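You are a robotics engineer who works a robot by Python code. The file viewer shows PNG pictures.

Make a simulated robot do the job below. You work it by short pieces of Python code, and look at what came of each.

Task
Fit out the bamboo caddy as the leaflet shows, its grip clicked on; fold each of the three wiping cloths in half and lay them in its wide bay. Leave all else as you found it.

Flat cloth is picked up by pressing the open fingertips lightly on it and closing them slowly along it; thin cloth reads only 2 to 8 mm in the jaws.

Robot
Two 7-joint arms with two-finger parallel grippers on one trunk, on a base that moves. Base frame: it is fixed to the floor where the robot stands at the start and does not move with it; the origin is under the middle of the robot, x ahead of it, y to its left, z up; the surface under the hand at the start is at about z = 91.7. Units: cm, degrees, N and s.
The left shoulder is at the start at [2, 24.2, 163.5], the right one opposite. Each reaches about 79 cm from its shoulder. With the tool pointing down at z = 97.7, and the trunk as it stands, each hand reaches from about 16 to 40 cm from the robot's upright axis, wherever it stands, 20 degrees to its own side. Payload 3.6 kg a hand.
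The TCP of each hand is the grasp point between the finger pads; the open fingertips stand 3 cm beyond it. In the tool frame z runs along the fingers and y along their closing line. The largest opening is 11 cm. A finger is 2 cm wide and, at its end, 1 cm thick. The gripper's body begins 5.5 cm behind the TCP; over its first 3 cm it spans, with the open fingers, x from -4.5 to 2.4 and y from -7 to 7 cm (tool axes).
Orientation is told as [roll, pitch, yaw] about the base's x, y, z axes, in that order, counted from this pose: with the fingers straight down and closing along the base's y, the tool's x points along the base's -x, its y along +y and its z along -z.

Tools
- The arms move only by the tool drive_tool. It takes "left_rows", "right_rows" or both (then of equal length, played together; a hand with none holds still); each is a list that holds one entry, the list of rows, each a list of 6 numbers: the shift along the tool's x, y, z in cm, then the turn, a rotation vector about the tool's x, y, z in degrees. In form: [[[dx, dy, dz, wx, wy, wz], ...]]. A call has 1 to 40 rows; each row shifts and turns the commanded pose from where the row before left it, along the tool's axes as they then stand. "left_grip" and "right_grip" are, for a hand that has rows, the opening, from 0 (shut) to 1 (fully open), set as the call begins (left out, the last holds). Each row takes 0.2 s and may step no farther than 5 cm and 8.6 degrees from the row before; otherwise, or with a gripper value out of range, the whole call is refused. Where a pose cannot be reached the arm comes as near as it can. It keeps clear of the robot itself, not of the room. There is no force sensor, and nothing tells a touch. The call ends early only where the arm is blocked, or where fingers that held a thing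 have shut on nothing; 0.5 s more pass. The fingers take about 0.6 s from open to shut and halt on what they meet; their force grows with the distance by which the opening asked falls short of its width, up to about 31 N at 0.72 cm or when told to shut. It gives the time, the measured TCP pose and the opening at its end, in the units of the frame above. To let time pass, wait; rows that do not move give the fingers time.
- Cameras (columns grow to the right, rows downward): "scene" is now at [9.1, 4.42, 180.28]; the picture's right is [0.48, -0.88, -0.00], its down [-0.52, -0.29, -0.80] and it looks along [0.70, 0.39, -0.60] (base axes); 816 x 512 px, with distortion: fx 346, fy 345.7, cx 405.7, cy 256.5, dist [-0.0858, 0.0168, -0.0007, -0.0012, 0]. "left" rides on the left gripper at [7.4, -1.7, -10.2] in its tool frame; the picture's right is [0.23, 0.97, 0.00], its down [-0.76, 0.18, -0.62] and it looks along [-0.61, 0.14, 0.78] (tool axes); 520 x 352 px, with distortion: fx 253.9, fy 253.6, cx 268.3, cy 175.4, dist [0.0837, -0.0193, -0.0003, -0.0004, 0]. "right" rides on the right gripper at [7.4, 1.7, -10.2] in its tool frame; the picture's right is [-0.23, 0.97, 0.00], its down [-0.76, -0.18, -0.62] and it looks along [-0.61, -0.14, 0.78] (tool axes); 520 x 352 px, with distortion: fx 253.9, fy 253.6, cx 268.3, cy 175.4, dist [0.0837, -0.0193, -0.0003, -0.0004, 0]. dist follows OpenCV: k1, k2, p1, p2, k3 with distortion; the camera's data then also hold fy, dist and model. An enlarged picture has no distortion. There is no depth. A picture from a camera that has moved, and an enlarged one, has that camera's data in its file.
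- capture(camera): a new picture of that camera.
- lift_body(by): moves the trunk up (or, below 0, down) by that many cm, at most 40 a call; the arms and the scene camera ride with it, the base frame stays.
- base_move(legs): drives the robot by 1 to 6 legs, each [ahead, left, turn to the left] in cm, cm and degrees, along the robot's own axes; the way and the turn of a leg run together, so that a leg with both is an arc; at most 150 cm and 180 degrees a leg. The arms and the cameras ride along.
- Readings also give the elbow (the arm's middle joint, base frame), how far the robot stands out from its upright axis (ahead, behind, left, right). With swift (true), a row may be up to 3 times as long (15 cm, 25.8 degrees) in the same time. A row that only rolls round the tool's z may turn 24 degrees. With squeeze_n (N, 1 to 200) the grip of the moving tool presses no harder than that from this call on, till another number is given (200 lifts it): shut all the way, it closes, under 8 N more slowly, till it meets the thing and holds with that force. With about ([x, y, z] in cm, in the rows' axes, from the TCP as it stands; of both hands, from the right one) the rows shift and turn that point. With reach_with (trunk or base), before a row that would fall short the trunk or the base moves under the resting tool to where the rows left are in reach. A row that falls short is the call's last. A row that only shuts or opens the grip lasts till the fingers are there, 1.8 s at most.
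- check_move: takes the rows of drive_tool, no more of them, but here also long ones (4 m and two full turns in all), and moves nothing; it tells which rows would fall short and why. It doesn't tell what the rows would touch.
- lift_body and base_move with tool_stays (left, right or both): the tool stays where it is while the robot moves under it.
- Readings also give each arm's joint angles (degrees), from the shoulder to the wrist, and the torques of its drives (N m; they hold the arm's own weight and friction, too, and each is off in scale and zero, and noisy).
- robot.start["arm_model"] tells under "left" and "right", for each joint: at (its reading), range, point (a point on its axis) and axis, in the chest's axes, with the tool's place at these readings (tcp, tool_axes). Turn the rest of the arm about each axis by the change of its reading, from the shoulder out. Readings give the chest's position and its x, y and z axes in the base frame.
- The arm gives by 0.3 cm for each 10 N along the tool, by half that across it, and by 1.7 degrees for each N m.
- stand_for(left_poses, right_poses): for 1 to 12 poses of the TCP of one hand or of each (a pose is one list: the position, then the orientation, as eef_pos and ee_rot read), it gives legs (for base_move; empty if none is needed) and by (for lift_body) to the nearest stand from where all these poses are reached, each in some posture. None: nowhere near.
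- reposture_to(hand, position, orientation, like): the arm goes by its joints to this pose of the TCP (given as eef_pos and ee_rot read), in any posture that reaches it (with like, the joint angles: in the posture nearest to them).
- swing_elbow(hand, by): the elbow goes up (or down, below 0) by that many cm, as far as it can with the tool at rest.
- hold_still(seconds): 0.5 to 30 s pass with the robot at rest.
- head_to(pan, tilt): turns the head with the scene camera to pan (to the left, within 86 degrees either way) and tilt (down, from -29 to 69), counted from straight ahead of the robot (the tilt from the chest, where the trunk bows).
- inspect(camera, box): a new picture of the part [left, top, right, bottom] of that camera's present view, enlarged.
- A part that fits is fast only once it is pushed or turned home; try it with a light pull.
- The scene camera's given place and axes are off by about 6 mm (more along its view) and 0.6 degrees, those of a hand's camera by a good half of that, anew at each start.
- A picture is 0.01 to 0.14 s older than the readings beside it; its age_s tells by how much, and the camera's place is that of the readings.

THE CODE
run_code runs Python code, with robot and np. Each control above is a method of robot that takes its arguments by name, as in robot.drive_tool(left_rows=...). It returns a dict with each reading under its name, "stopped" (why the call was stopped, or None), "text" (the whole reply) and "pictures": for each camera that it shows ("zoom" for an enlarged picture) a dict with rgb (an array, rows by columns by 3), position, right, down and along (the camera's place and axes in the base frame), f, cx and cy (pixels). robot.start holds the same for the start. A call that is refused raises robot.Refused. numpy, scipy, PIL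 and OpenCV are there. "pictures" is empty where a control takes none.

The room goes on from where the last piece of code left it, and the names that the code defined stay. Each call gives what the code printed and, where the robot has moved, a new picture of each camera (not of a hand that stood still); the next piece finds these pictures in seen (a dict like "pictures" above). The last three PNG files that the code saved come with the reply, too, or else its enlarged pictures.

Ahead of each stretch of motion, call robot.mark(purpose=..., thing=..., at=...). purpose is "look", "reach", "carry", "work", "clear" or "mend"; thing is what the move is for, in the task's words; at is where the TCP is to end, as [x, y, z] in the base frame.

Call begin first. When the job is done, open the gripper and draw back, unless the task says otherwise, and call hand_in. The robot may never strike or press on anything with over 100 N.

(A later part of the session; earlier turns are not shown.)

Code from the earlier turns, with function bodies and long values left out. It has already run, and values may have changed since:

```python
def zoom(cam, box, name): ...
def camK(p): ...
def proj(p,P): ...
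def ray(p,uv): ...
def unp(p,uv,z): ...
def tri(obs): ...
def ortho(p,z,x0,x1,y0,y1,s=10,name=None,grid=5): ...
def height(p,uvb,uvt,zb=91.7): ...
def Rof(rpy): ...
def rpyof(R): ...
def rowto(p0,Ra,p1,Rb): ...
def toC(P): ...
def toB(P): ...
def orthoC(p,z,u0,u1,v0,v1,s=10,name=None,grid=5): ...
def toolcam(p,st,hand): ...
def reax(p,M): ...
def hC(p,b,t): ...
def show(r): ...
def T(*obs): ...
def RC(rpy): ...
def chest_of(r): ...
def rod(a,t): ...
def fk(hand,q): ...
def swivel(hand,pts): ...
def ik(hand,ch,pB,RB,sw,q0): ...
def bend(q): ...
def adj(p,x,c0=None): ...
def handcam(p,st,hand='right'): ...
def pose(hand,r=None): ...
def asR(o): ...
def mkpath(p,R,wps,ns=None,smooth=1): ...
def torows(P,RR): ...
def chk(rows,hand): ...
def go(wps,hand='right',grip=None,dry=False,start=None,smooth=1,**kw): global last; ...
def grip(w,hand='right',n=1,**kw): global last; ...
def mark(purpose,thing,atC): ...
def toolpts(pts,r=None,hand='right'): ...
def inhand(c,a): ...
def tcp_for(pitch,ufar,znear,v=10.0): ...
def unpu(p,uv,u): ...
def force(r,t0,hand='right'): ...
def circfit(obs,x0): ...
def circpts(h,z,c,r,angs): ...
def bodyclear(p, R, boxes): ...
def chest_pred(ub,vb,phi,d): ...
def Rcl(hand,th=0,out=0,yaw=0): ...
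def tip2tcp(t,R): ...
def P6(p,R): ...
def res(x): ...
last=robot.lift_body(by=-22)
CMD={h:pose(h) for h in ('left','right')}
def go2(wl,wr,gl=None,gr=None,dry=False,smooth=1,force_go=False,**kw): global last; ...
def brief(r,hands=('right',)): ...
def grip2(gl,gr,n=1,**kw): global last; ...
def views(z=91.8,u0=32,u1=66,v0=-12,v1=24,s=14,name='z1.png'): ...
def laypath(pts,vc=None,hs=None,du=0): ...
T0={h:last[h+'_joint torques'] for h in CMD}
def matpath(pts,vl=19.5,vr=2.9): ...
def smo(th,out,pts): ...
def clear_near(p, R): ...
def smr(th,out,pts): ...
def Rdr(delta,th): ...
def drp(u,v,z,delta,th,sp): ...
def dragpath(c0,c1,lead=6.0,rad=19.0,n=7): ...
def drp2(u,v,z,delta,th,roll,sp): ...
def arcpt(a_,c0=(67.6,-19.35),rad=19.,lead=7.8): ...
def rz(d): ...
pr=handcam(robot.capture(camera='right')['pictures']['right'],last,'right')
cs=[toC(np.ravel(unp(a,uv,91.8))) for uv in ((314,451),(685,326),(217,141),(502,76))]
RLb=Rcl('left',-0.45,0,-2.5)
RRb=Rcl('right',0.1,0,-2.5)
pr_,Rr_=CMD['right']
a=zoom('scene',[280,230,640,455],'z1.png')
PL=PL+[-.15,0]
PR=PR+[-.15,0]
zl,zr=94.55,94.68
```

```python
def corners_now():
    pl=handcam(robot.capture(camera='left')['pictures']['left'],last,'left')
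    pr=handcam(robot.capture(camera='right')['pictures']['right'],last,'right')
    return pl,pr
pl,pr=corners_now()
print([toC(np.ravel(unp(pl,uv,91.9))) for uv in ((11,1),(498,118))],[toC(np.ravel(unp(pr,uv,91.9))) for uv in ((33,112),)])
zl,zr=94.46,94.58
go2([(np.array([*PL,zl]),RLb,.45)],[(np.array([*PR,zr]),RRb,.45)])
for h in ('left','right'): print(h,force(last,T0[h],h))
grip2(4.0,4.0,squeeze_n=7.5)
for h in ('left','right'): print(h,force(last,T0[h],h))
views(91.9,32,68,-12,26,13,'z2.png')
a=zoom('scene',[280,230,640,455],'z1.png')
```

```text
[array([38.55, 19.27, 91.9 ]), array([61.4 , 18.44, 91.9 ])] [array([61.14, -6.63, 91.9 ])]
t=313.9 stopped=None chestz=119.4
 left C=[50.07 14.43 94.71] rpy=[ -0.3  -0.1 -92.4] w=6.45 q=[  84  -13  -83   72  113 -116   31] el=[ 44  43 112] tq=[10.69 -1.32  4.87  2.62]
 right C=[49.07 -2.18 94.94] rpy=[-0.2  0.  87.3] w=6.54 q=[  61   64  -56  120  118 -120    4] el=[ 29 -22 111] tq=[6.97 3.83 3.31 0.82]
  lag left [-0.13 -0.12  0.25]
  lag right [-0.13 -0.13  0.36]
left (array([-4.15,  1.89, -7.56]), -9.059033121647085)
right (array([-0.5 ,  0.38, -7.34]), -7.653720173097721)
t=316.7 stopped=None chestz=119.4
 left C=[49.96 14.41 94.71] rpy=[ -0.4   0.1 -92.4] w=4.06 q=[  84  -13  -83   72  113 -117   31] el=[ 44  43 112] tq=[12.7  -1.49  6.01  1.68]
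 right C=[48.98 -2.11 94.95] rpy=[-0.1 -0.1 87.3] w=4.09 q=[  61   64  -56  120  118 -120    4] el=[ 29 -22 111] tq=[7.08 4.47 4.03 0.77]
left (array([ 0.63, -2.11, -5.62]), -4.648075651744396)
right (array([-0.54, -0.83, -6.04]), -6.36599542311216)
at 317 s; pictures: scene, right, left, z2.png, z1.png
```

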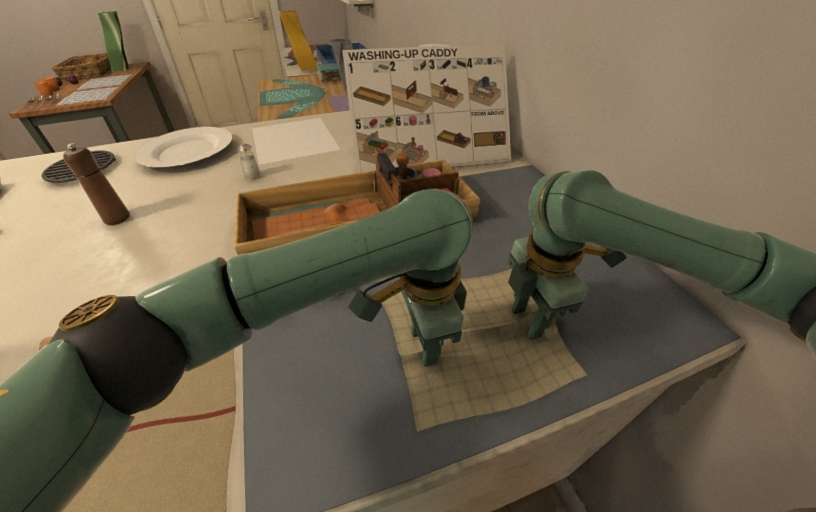

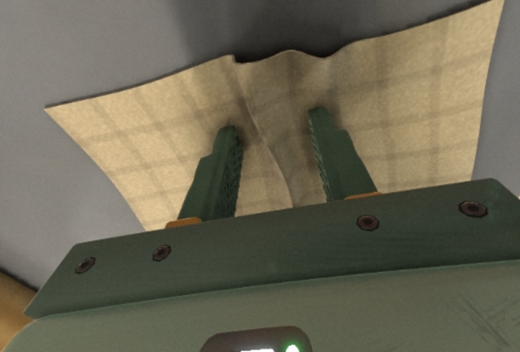

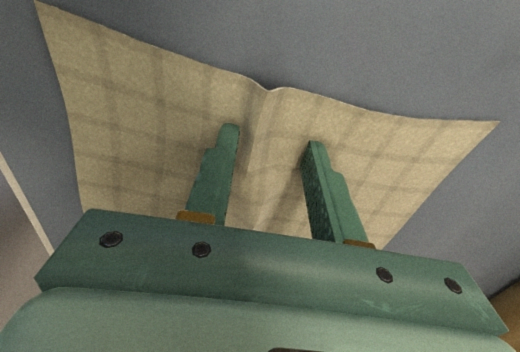

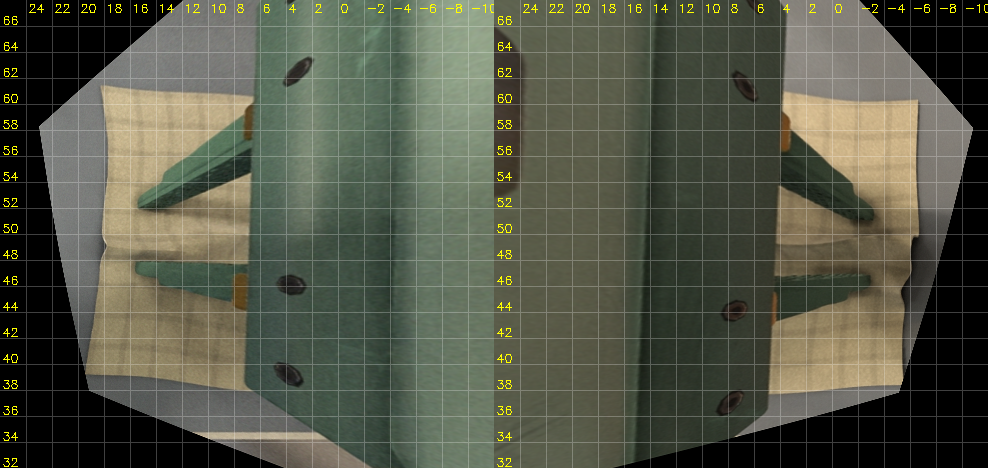

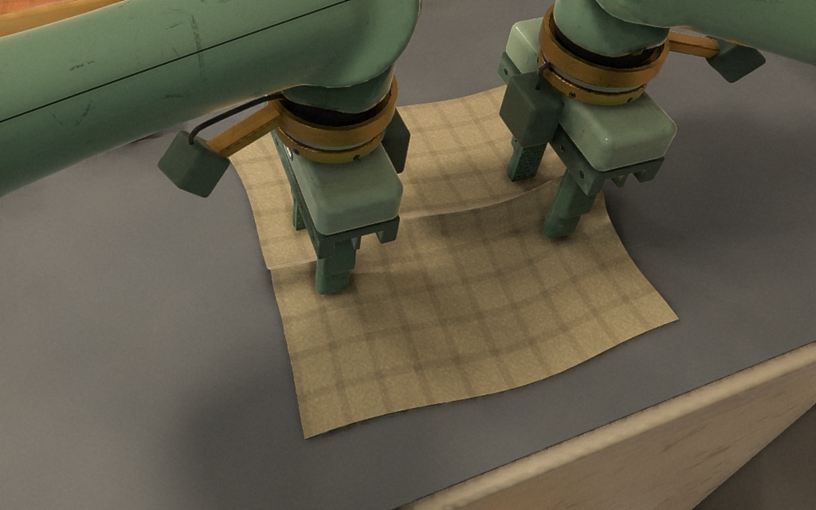

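```python
grip2(0,0,squeeze_n=7.5)
for h in ('left','right'): print(h,force(last,T0[h],h))
views(91.9,32,68,-12,26,13,'z2.png')
a=zoom('scene',[280,230,640,455],'z1.png')
```

```text
t=319.9 stopped=None chestz=119.4
 left C=[49.82 14.44 94.7 ] rpy=[ -0.3  -0.1 -92.7] w=0.25 q=[  84  -13  -84   72  113 -116   31] el=[ 44  43 112] tq=[12.9   0.38  6.32  0.67]
 right C=[48.99 -2.07 94.95] rpy=[-0.2  0.4 87.6] w=1.33 q=[  62   64  -57  120  118 -121    4] el=[ 29 -22 111] tq=[6.99 4.59 4.16 0.99]
left (array([ 4.06, -1.41, -6.42]), -5.1278320628717395)
right (array([-1.4 , -0.92, -5.39]), -6.238414830230317)
at 320 s; pictures: scene, right, left, z2.png, z1.png
```

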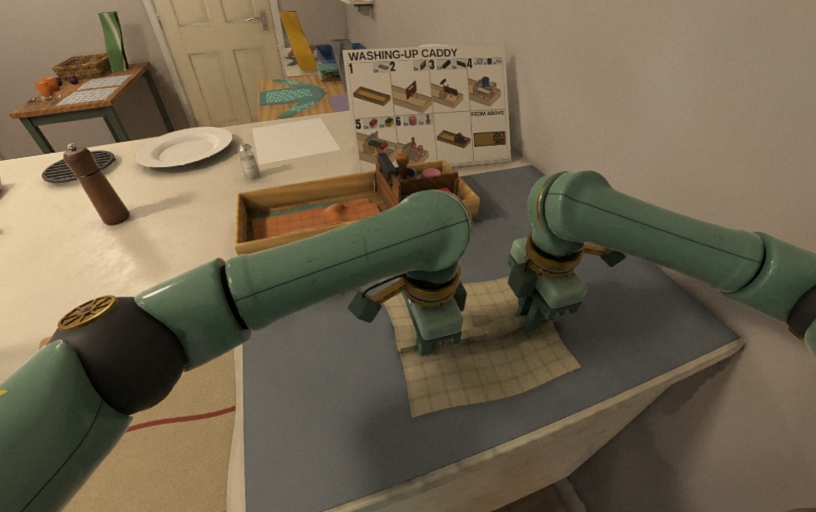

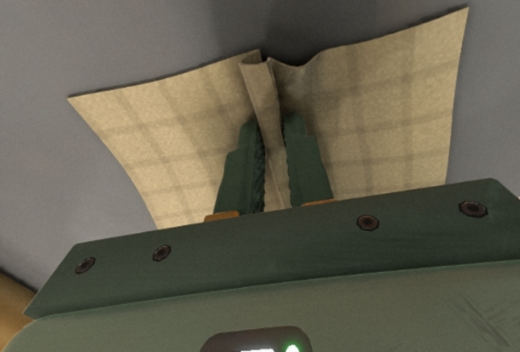

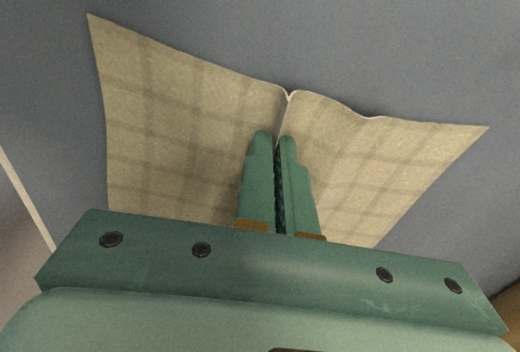

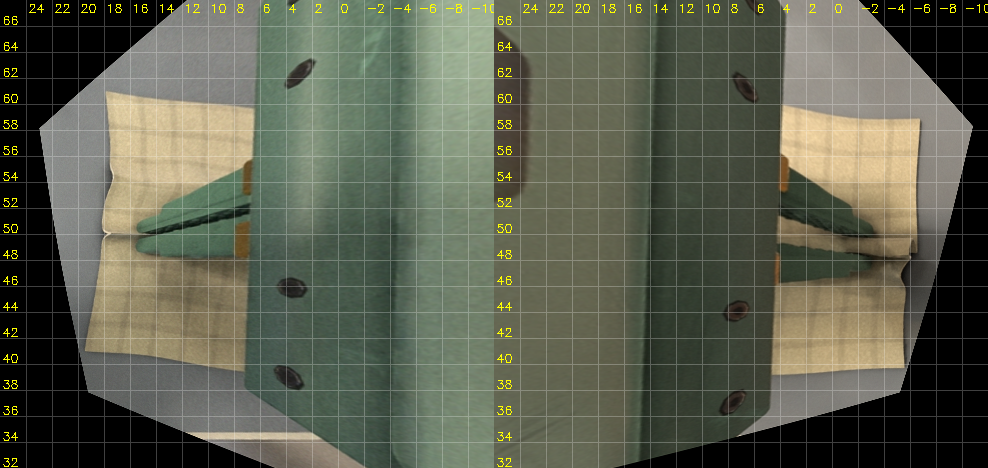

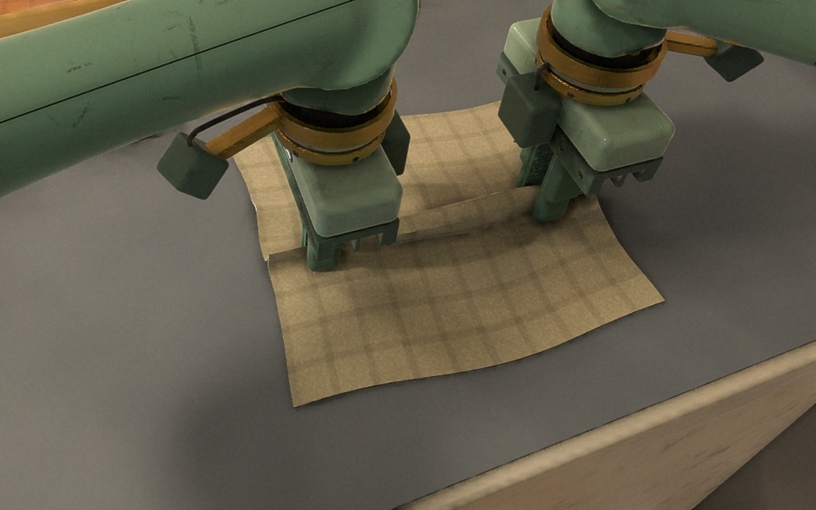

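```python
grip2(0,0,squeeze_n=22)
views(91.9,32,68,-12,26,13,'z2.png')
```

```text
t=320.8 stopped=None chestz=119.4
 left C=[49.85 14.43 94.7 ] rpy=[ -0.3   0.  -92.2] w=0.22 q=[  84  -13  -84   72  113 -116   31] el=[ 44  43 112] tq=[13.49 -0.22  6.21  0.83]
 right C=[49.01 -2.08 94.95] rpy=[-0.1  0.1 87.6] w=1.21 q=[  62   64  -57  120  118 -121    4] el=[ 29 -22 111] tq=[7.55 4.15 4.02 0.97]
at 321 s; pictures: scene, z2.png
```

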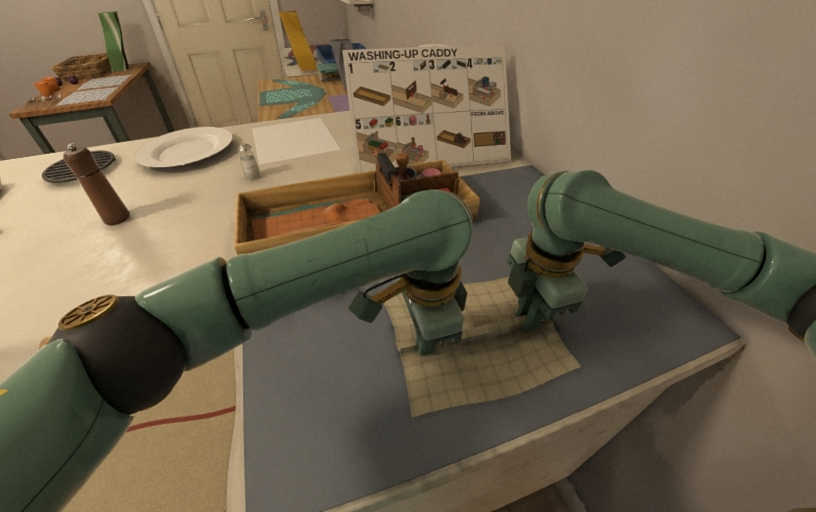

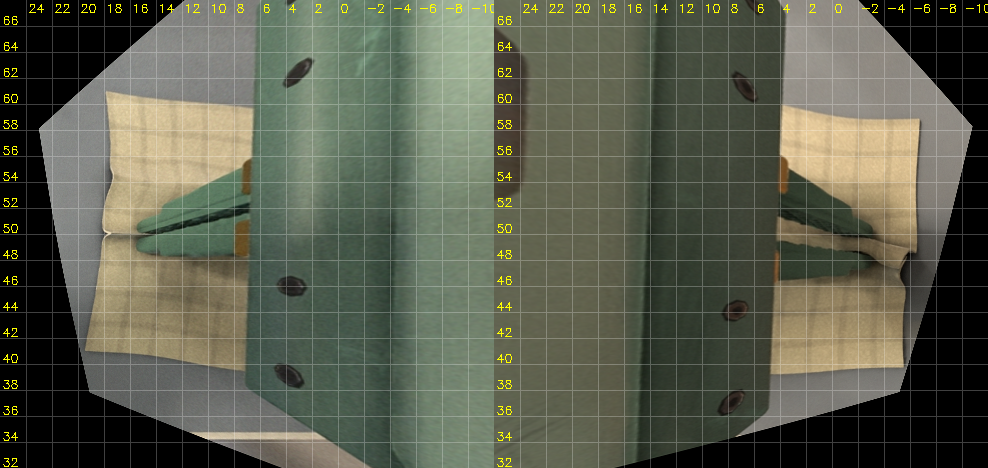

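```python
c_=zoom('right',[200,35,340,215],'z3.png')
a=zoom('scene',[480,290,580,352],'z1.png')
print(last['text'])
```

```text
time: 320.8
left_eef_pos: [51.7, 4.47, 94.7]
left_ee_rot: [-0.3, 0.0, -103.4]
left_width: 0.22
left_joint angles: [83.9, -13.1, -83.6, 72.1, 113.1, -116.4, 31.2]
left_joint torques: [13.49, -0.22, 6.21, 0.83, -0.97, -0.43, 0.03]
left_elbow: [51.89, 33.28, 112.1]
right_eef_pos: [47.67, -11.56, 94.95]
right_ee_rot: [-0.1, 0.1, 76.4]
right_width: 1.21
right_joint angles: [61.5, 63.5, -56.6, 120.2, 117.7, -120.7, 4.2]
right_joint torques: [7.55, 4.15, 4.02, 0.97, 0.09, -0.12, -0.16]
right_elbow: [23.8, -27.5, 110.8]
left joints allow a turn about the tool's z of: [210.0, -170.0]
right joints allow a turn about the tool's z of: [170.0, -200.0]
trunk travel left (down, up): [-30.7, 45.6]
robot x, y, heading: [13.52, 26.62, -11.9]
stands out: [48.0, 28.0, 31.0, 58.0]
chest position: [18.66, 25.71, 119.39]
chest axes: [[0.9689, -0.204, -0.1404], [0.206, 0.9786, -0.0002], [0.1374, -0.0287, 0.9901]]
head pan, tilt: [-18.0, 42.0]
at 321 s; pictures: z3.png, z1.png
```

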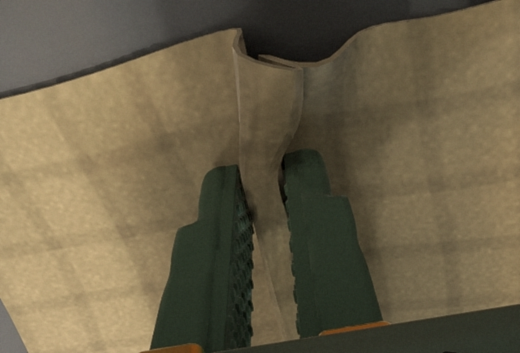

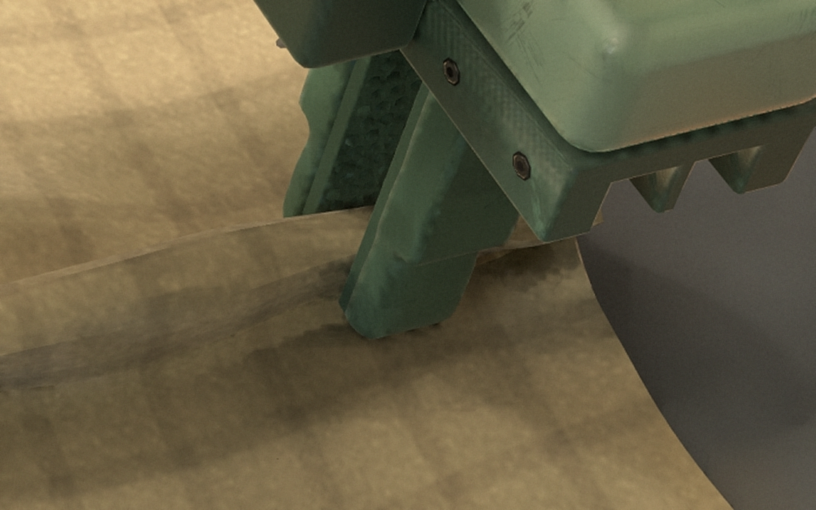

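```python
mark('carry','beige wiping cloth',[49.8,-1,99.5])
go2([(np.array([*PL,95.6]),RLb,.5),(np.array([50.2,15.5,99.3]),Rcl('left',1,1,-1.5),1.2)],[(np.array([*PR,95.8]),RRb,.5),(np.array([49.7,-1.1,99.5]),Rcl('right',1,-1,-1.5),1.2)],gl=0,gr=0,squeeze_n=22)
c_=zoom('right',[170,10,370,215],'z3.png');b=zoom('left',[170,10,370,215],'z2.png')
a=zoom('scene',[340,240,620,415],'z1.png')
```

```text
t=323.4 stopped=None chestz=119.4
 left C=[49.98 15.41 99.29] rpy=[  1.   -1.2 -91.4] w=0.22 q=[  90  -10  -82   78  119 -118   36] el=[ 46  44 115] tq=[14.   -0.21  7.97  1.74]
 right C=[49.54 -1.27 99.54] rpy=[-1.   1.  88.6] w=1.18 q=[  71   62  -59  121  127 -128   11] el=[ 30 -22 113] tq=[10.05  3.92  6.15  0.68]
  lag left [-0.22 -0.09 -0.01]
  lag right [-0.16 -0.17  0.04]
at 323 s; pictures: scene, right, left, z3.png, z2.png, z1.png
```

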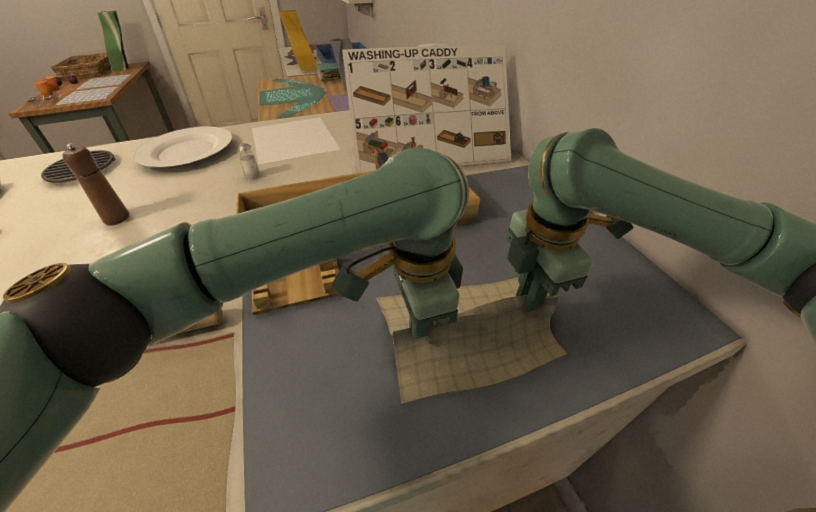

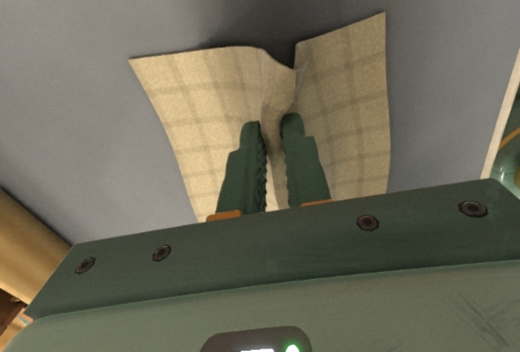

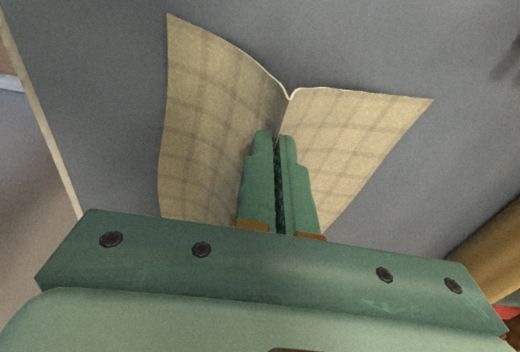

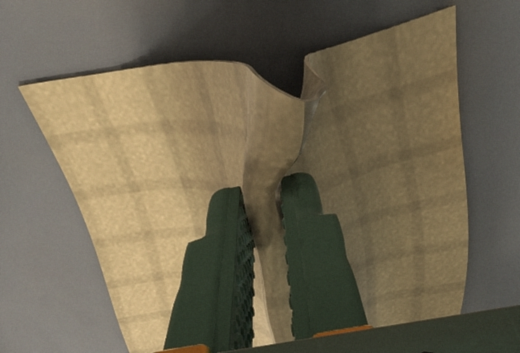

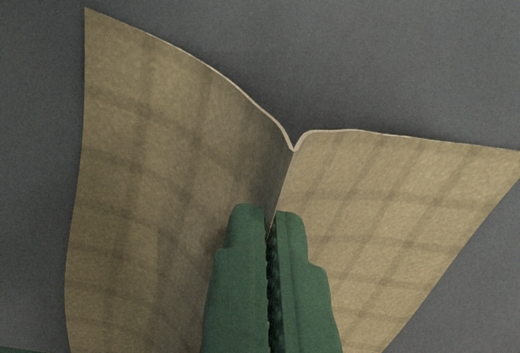

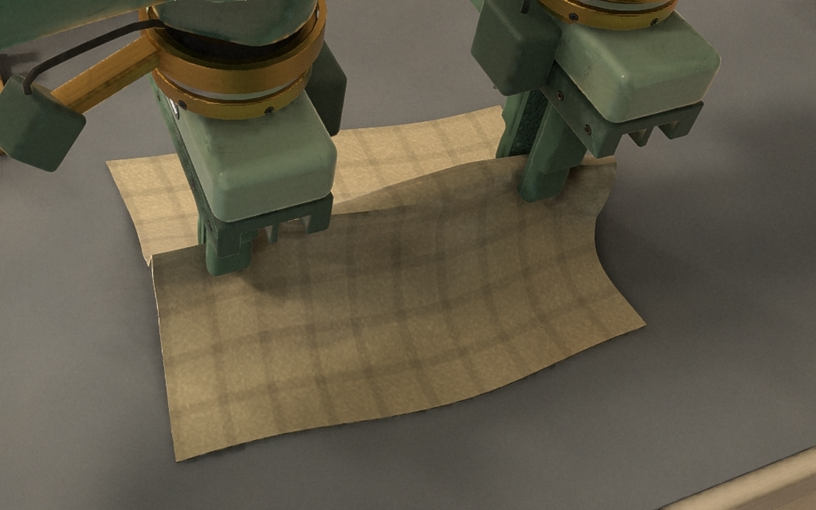

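```python
mark('carry','beige wiping cloth',[52,2.9,111])
go2([(np.array([50.5,17,106]),Rcl('left',2,2,-1),1.5),(np.array([52,19.5,111.]),Rcl('left',5,3),1.6)],[(np.array([50.3,0.4,106.1]),Rcl('right',2,-1.5,-1),1.5),(np.array([52,2.9,111.]),Rcl('right',5,-2),1.6)],gl=0,gr=0,squeeze_n=22)
a=zoom('scene',[320,200,560,350],'z1.png')
b=zoom('left',[190,0,370,170],'z2.png')
c_=zoom('right',[180,10,360,180],'z3.png')
```

```text
t=325.7 stopped=None chestz=119.4
 left C=[ 51.73  19.46 110.97] rpy=[  5.4  -2.8 -90. ] w=0.22 q=[ 104   -3  -77   84  133 -124   41] el=[ 46  48 123] tq=[14.97  1.02  7.87 -0.42]
 right C=[ 51.85   2.87 111.08] rpy=[-5.1  2.1 89.9] w=1.18 q=[ 100   54  -71  116  146 -137   23] el=[ 35 -19 121] tq=[11.91 -0.16  5.68 -1.16]
  lag left [-0.27 -0.04 -0.03]
  lag right [-0.15 -0.03  0.08]
at 326 s; pictures: scene, right, left, z1.png, z2.png, z3.png
```

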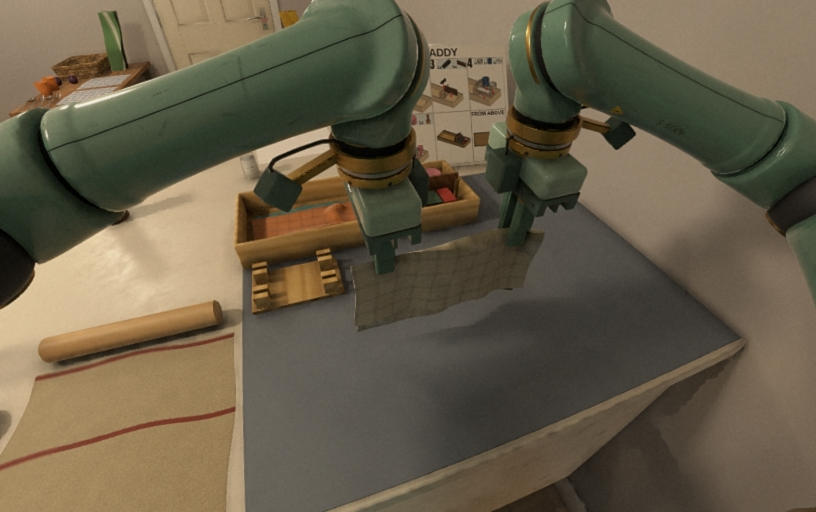

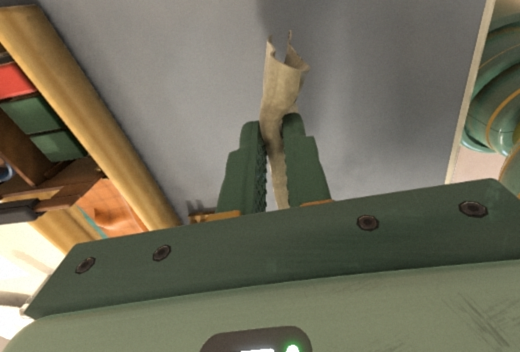

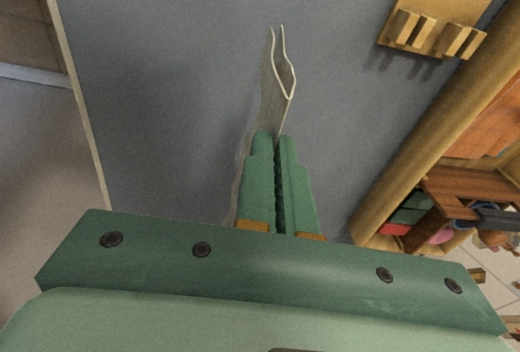

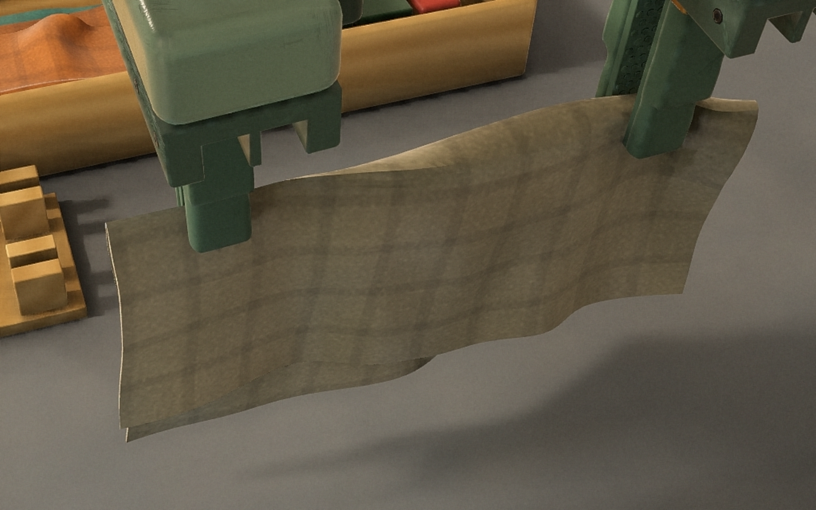

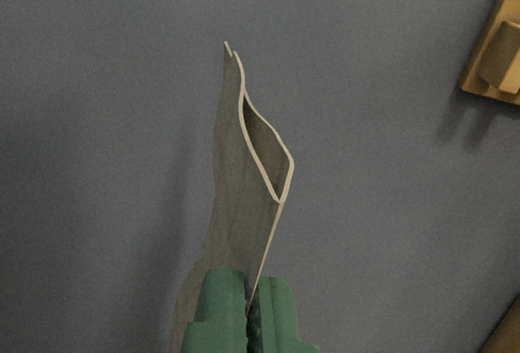

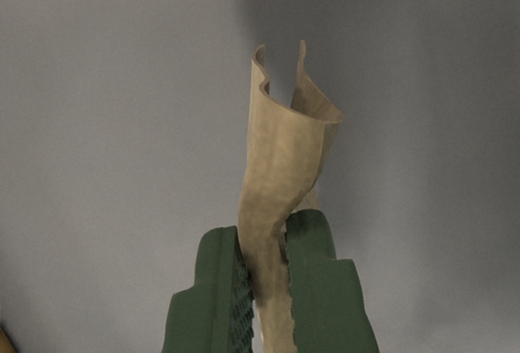

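```python
bb=handcam(b,last,'left');cc=handcam(c_,last,'right')
for pa in ((120,428),(127,441)):
    for pb in ((235,52),(226,42)): print(pa,pb,T((a,pa),(bb,pb)))
print('near R',T((a,(682,293)),(cc,(303,41))))
print('top L',T((a,(106,223)),(bb,(280,202))),'top R',T((a,(757,103)),(cc,(341,122))))
```

```text
(120, 428) (235, 52) (array([51.57, 23.57, 98.84]), [0.01, 0.01])
(120, 428) (226, 42) (array([51.17, 23.74, 99.31]), [0.16, 0.16])
(127, 441) (235, 52) (array([51.71, 23.36, 97.74]), [0.0, 0.0])
(127, 441) (226, 42) (array([51.29, 23.54, 98.24]), [0.16, 0.16])
near R (array([50.8 , -0.76, 98.88]), [0.07, 0.07])
top L (array([ 51.89,  22.95, 109.18]), [0.05, 0.05]) top R (array([ 49.9 ,  -0.63, 109.73]), [0.11, 0.11])
at 326 s; pictures: none, as the robot has not moved
```

```python
wl,wr=laypath([(66,110.5,22,2.8),(82,110.5,45,2.6),(88.2,109.2,51,1.8),(88.7,105.0,52,1.4)],vc=24.8,hs=8.3)
mark('carry','beige wiping cloth',wr[-1][0])
go2(wl,wr,gl=0,gr=0,squeeze_n=22)
a=zoom('scene',[200,120,460,300],'z1.png')
views(93.8,72,96,6,44,13,'z2.png')
```

```text
t=331.4 stopped=None chestz=119.5
 left C=[ 86.14  33.51 106.86] rpy=[ 52.4  -5.1 -96. ] w=0.22 q=[ 87   2 -62  42  53 -63 -34] el=[ 47  51 115] tq=[20.24 -0.29  5.51  4.08]
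 right C=[ 86.21  16.71 106.78] rpy=[-51.7   3.4  86. ] w=1.18 q=[ 89   4 -66  43  50 -71 -26] el=[ 46   4 115] tq=[18.71  0.13  4.07  2.83]
  lag left [-0.22 -0.01  0.03]
  lag right [-0.14 -0.05 -0.06]
at 332 s; pictures: scene, right, left, z1.png, z2.png
```

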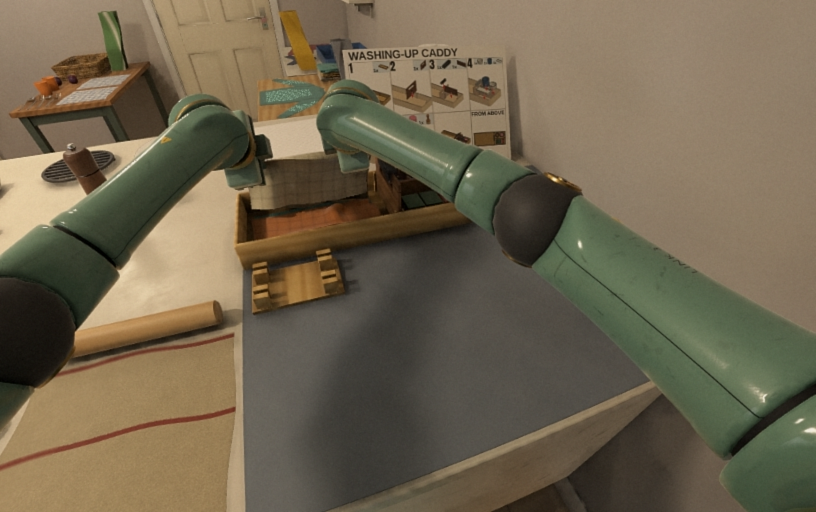

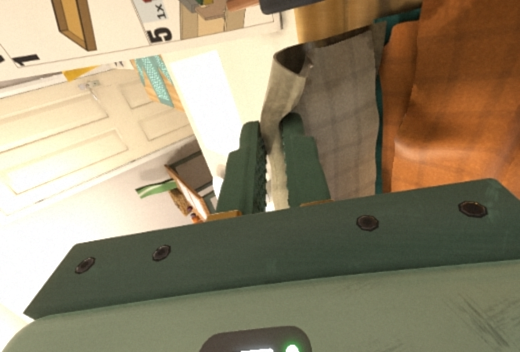

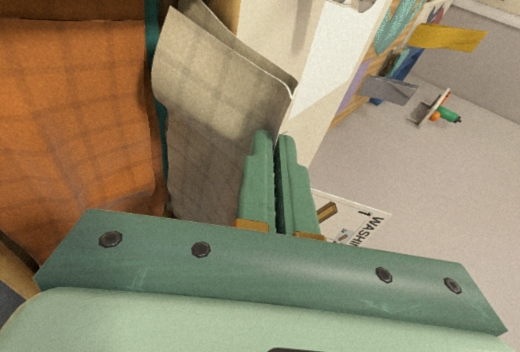

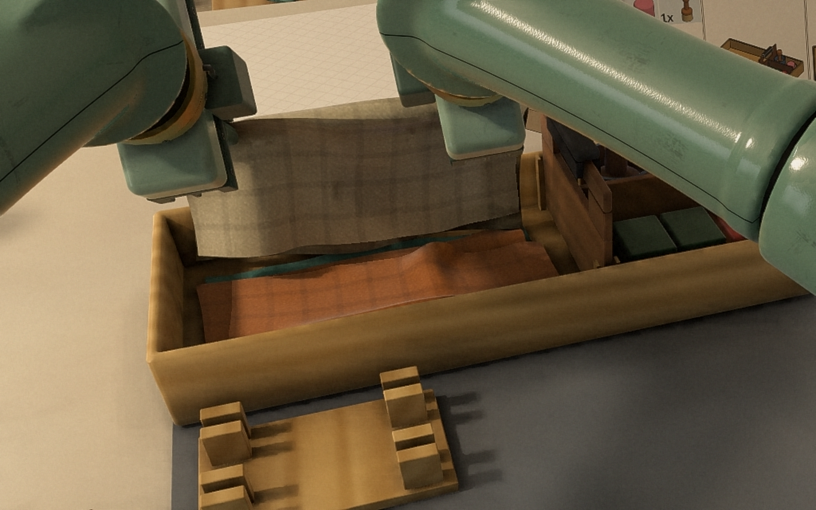

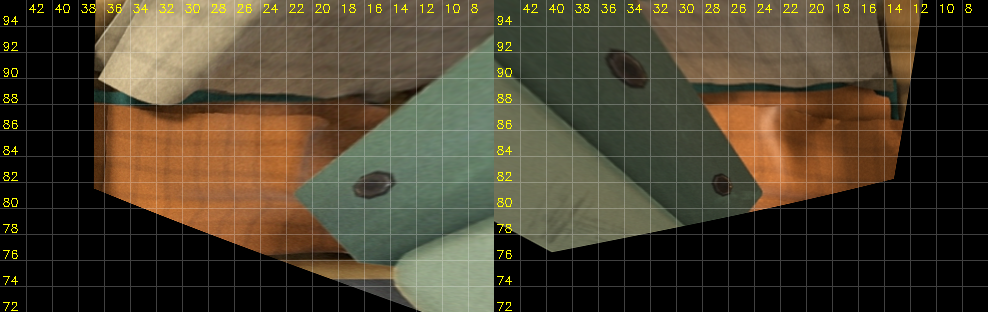

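```python
wl,wr=laypath([(89.6,104.0,54,1),(89.5,102.6,53,.8),(86.8,101.0,47,1),(83.7,98.3,37,1.1),(80.8,95.3,25,1.1),(79.7,94.9,19,.6)],vc=24.8,hs=8.3)
mark('carry','beige wiping cloth',wr[-1][0])
go2(wl,wr,gl=0,gr=0,squeeze_n=22)
a=zoom('scene',[200,120,460,300],'z1.png')
views(94.1,72,96,6,44,13,'z2.png')
```

```text
t=335.7 stopped=None chestz=119.5
 left C=[78.53 33.5  97.75] rpy=[ 19.4  -7.6 -92.6] w=0.22 q=[ 85  -3 -54  33  76 -91 -34] el=[ 46  49 114] tq=[19.01 -0.27  3.97  4.54]
 right C=[78.6  16.71 97.56] rpy=[-19.    5.   88.3] w=1.18 q=[ 86   0 -58  34  73 -99 -30] el=[ 46   7 114] tq=[19.28 -0.4   2.53  3.32]
  lag left [-0.2  -0.02  0.04]
  lag right [-0.12 -0.06 -0.17]
at 336 s; pictures: scene, right, left, z1.png, z2.png
```

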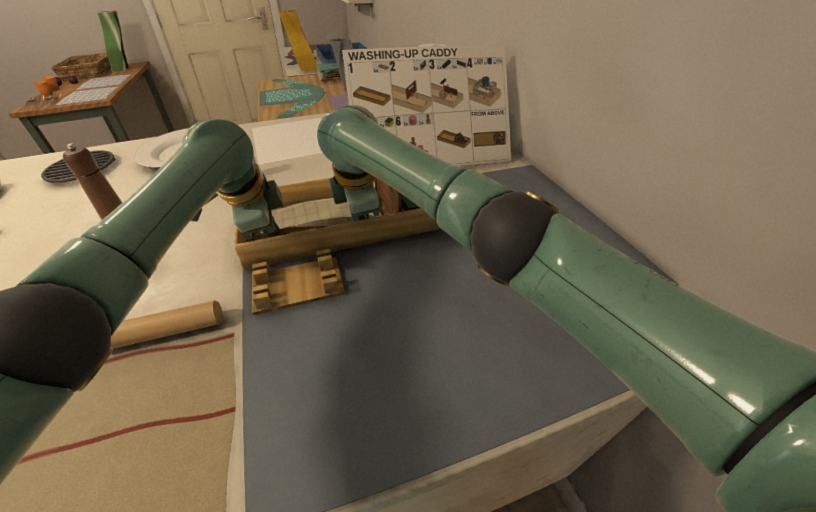

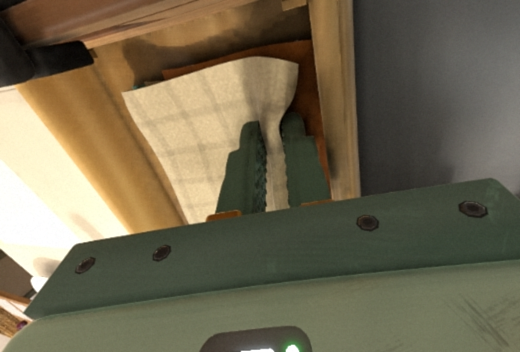

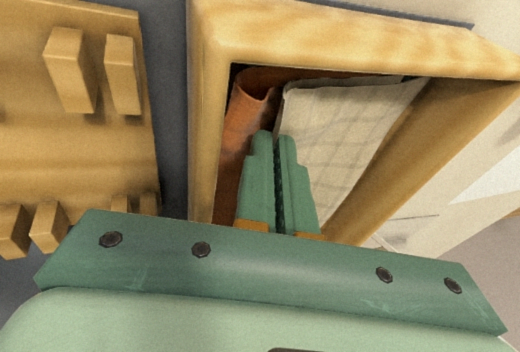

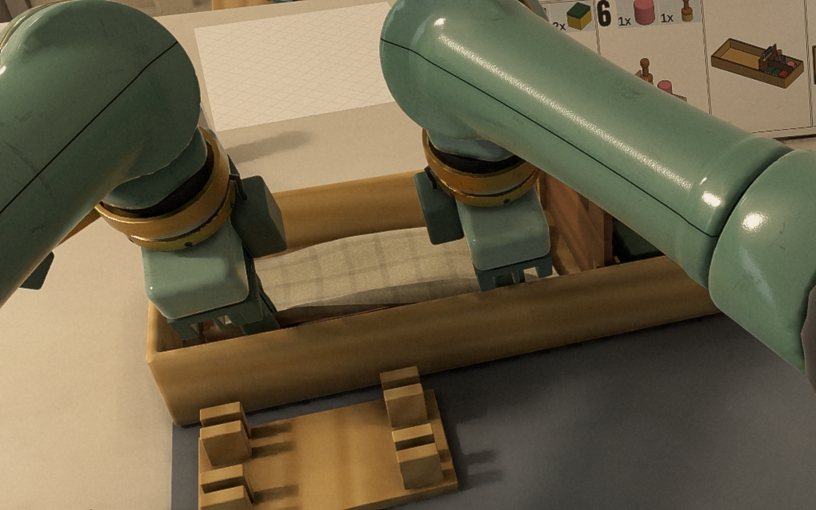

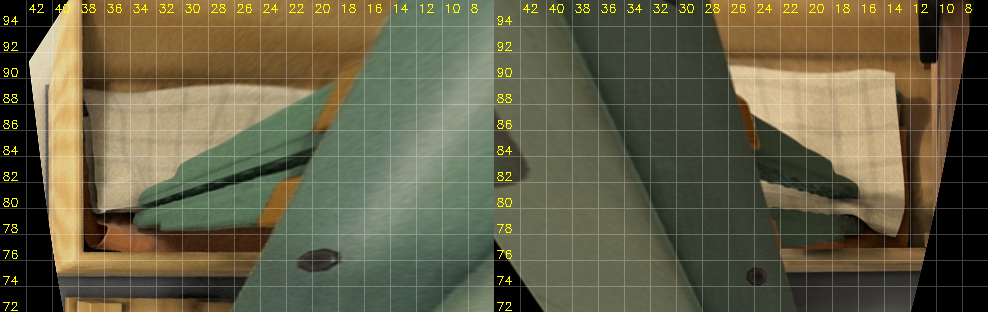

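```python
wl,wr=laypath([(79.5,96.9,19,1),(78.5,103.4,19,2.2)],vc=24.8,hs=8.3)
mark('clear','beige wiping cloth',wr[-1][0])
grip2(1.3,2.2,squeeze_n=200)
go2(wl,wr)
a=zoom('scene',[245,175,405,255],'z1.png')
b=zoom('left',[170,0,420,240],'z2.png');c_=zoom('right',[150,10,380,220],'z3.png')
```

```text
t=337.2 stopped=None chestz=119.5
 left C=[78.57 33.47 97.78] rpy=[ 19.3  -7.6 -92.5] w=1.33 q=[ 85  -3 -54  33  76 -92 -34] el=[ 46  48 114] tq=[19.35 -0.88  4.47  4.71]
 right C=[78.7  16.69 97.69] rpy=[-19.    5.1  88.5] w=2.05 q=[ 86  -1 -58  34  73 -99 -31] el=[ 46   7 114] tq=[16.3  -0.92  2.43  2.73]
t=339.3 stopped=None chestz=119.4
 left C=[ 77.24  33.49 106.31] rpy=[ 19.4  -7.6 -92.6] w=1.33 q=[  91    0  -53   43   86 -106  -23] el=[ 47  50 117] tq=[18.91 -0.19  5.52  4.17]
 right C=[ 77.38  16.67 106.18] rpy=[-19.    5.1  88.4] w=2.17 q=[  91    2  -55   43   82 -115  -21] el=[ 46   5 117] tq=[18.64 -0.67  3.32  2.96]
  lag left [-0.3  -0.03  0.1 ]
  lag right [-0.15 -0.09 -0.05]
at 339 s; pictures: scene, right, left, z1.png, z2.png, z3.png
```

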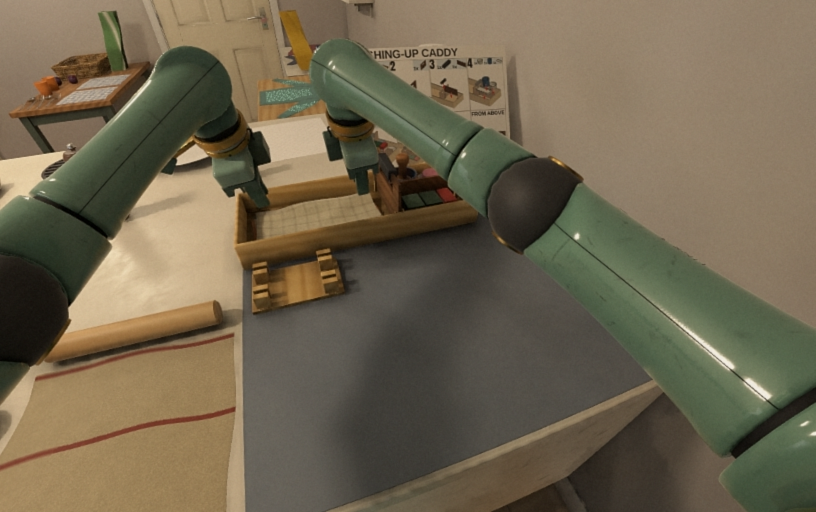

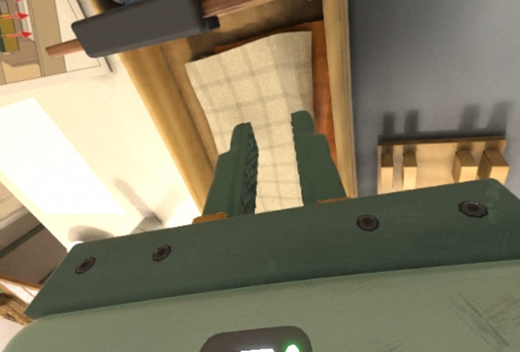

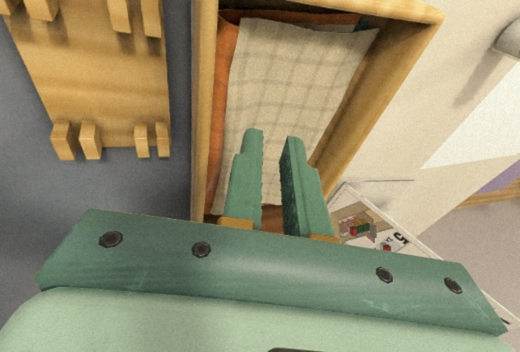

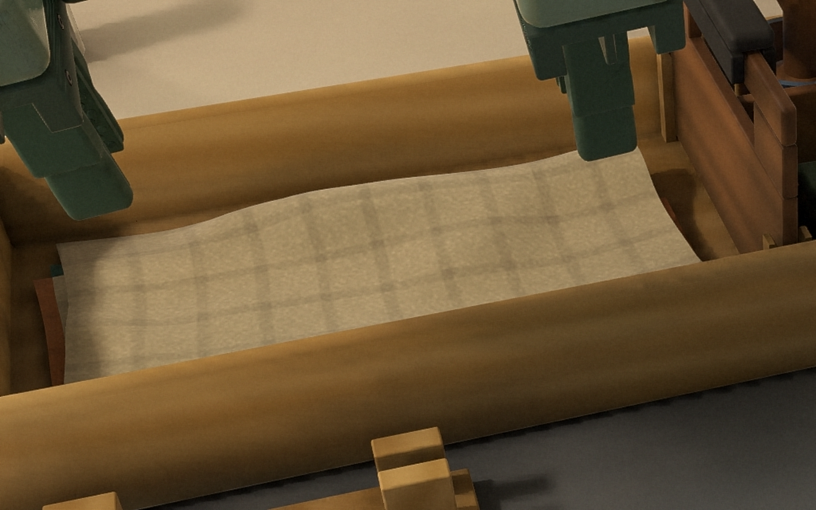

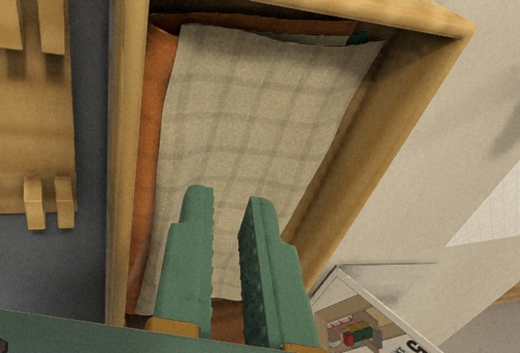

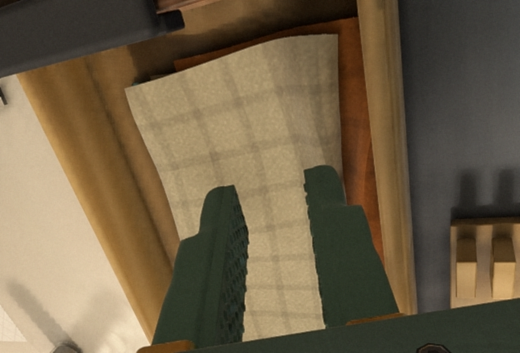

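```python
wl=[(np.array([70,35,109.]),Rcl('left',14,5),3.0),(np.array([52,42,110.]),Rcl('left',3,0),3.6)]
wr=[(np.array([70,14,109.5]),Rcl('right',14,-3),3.0),(np.array([51,-2,110.]),Rcl('right',3,0),3.6)]
mark('clear','bamboo caddy',wr[-1][0])
go2(wl,wr,gl=9,gr=9)
a=zoom('scene',[225,135,495,305],'z1.png')
lf=zoom('scene',[335,40,520,170],'z2.png')
c2=zoom('scene',[365,140,490,225],'z3.png')
```

```text
t=341.9 stopped=None chestz=119.5
 left C=[ 51.66  41.9  109.91] rpy=[  3.5  -0.2 -89.8] w=9.02 q=[  98   36  -72  114  144 -134   39] el=[ 43  69 120] tq=[14.39  0.22  7.59  0.01]
 right C=[ 50.93  -2.08 110.05] rpy=[-3.  0. 90.] w=8.96 q=[  93   63  -65  116  147 -138   15] el=[ 31 -22 119] tq=[11.07  0.54  5.86 -0.83]
  lag left [-0.34 -0.1  -0.09]
  lag right [-0.07 -0.08  0.05]
at 342 s; pictures: scene, right, left, z1.png, z2.png, z3.png
```

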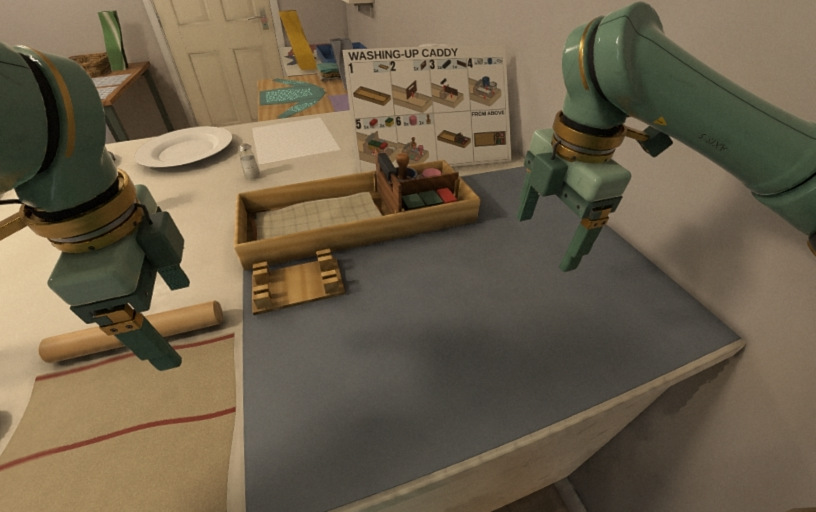

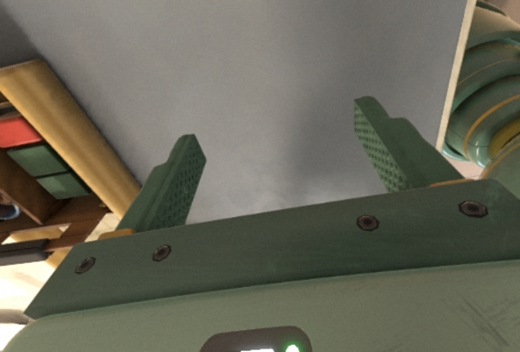

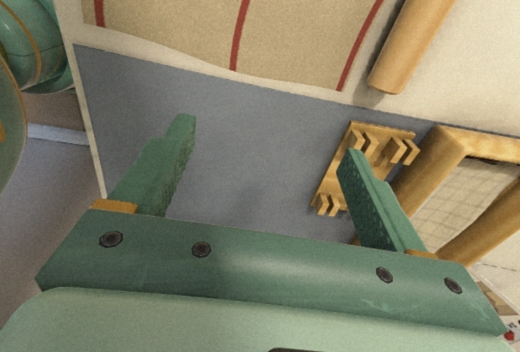

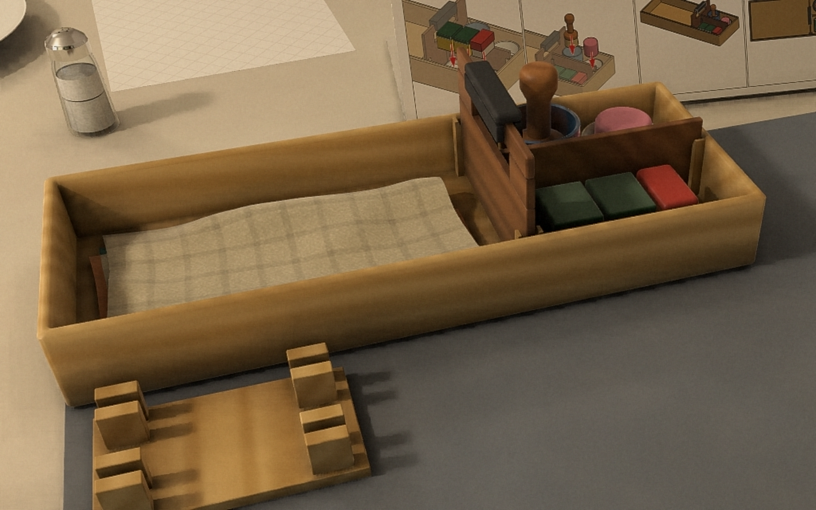

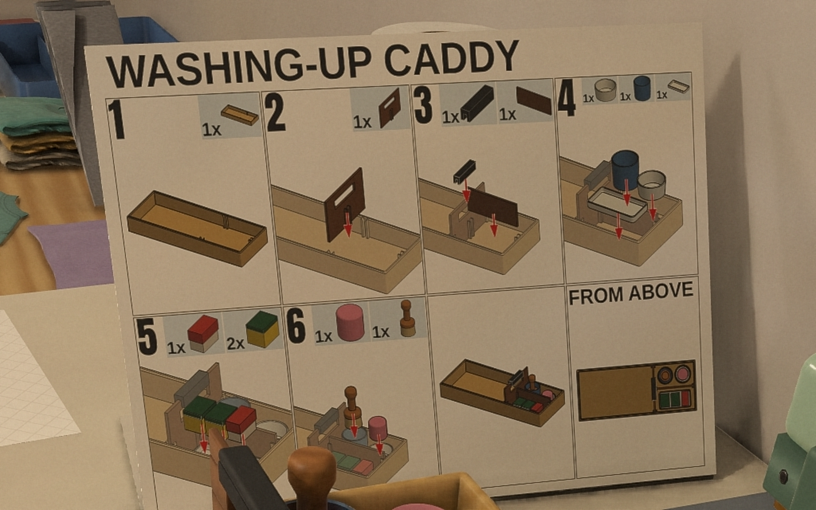

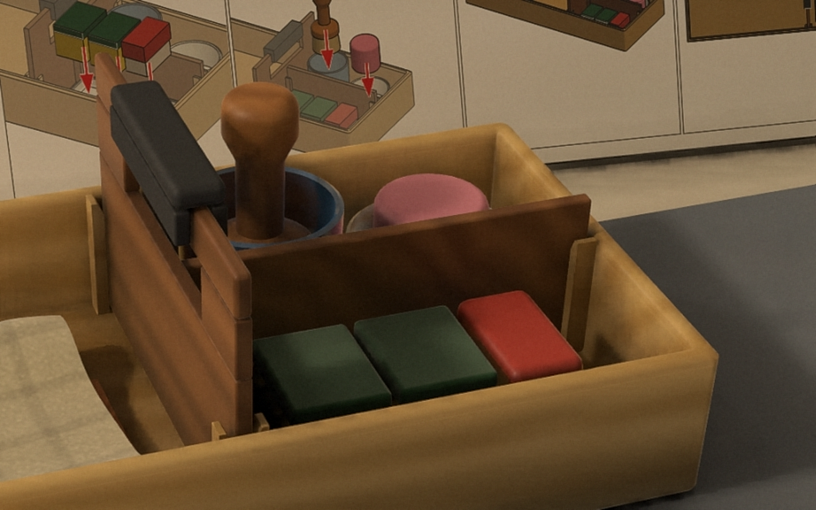

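Request:
hand_in()

```text
Handed in.
```

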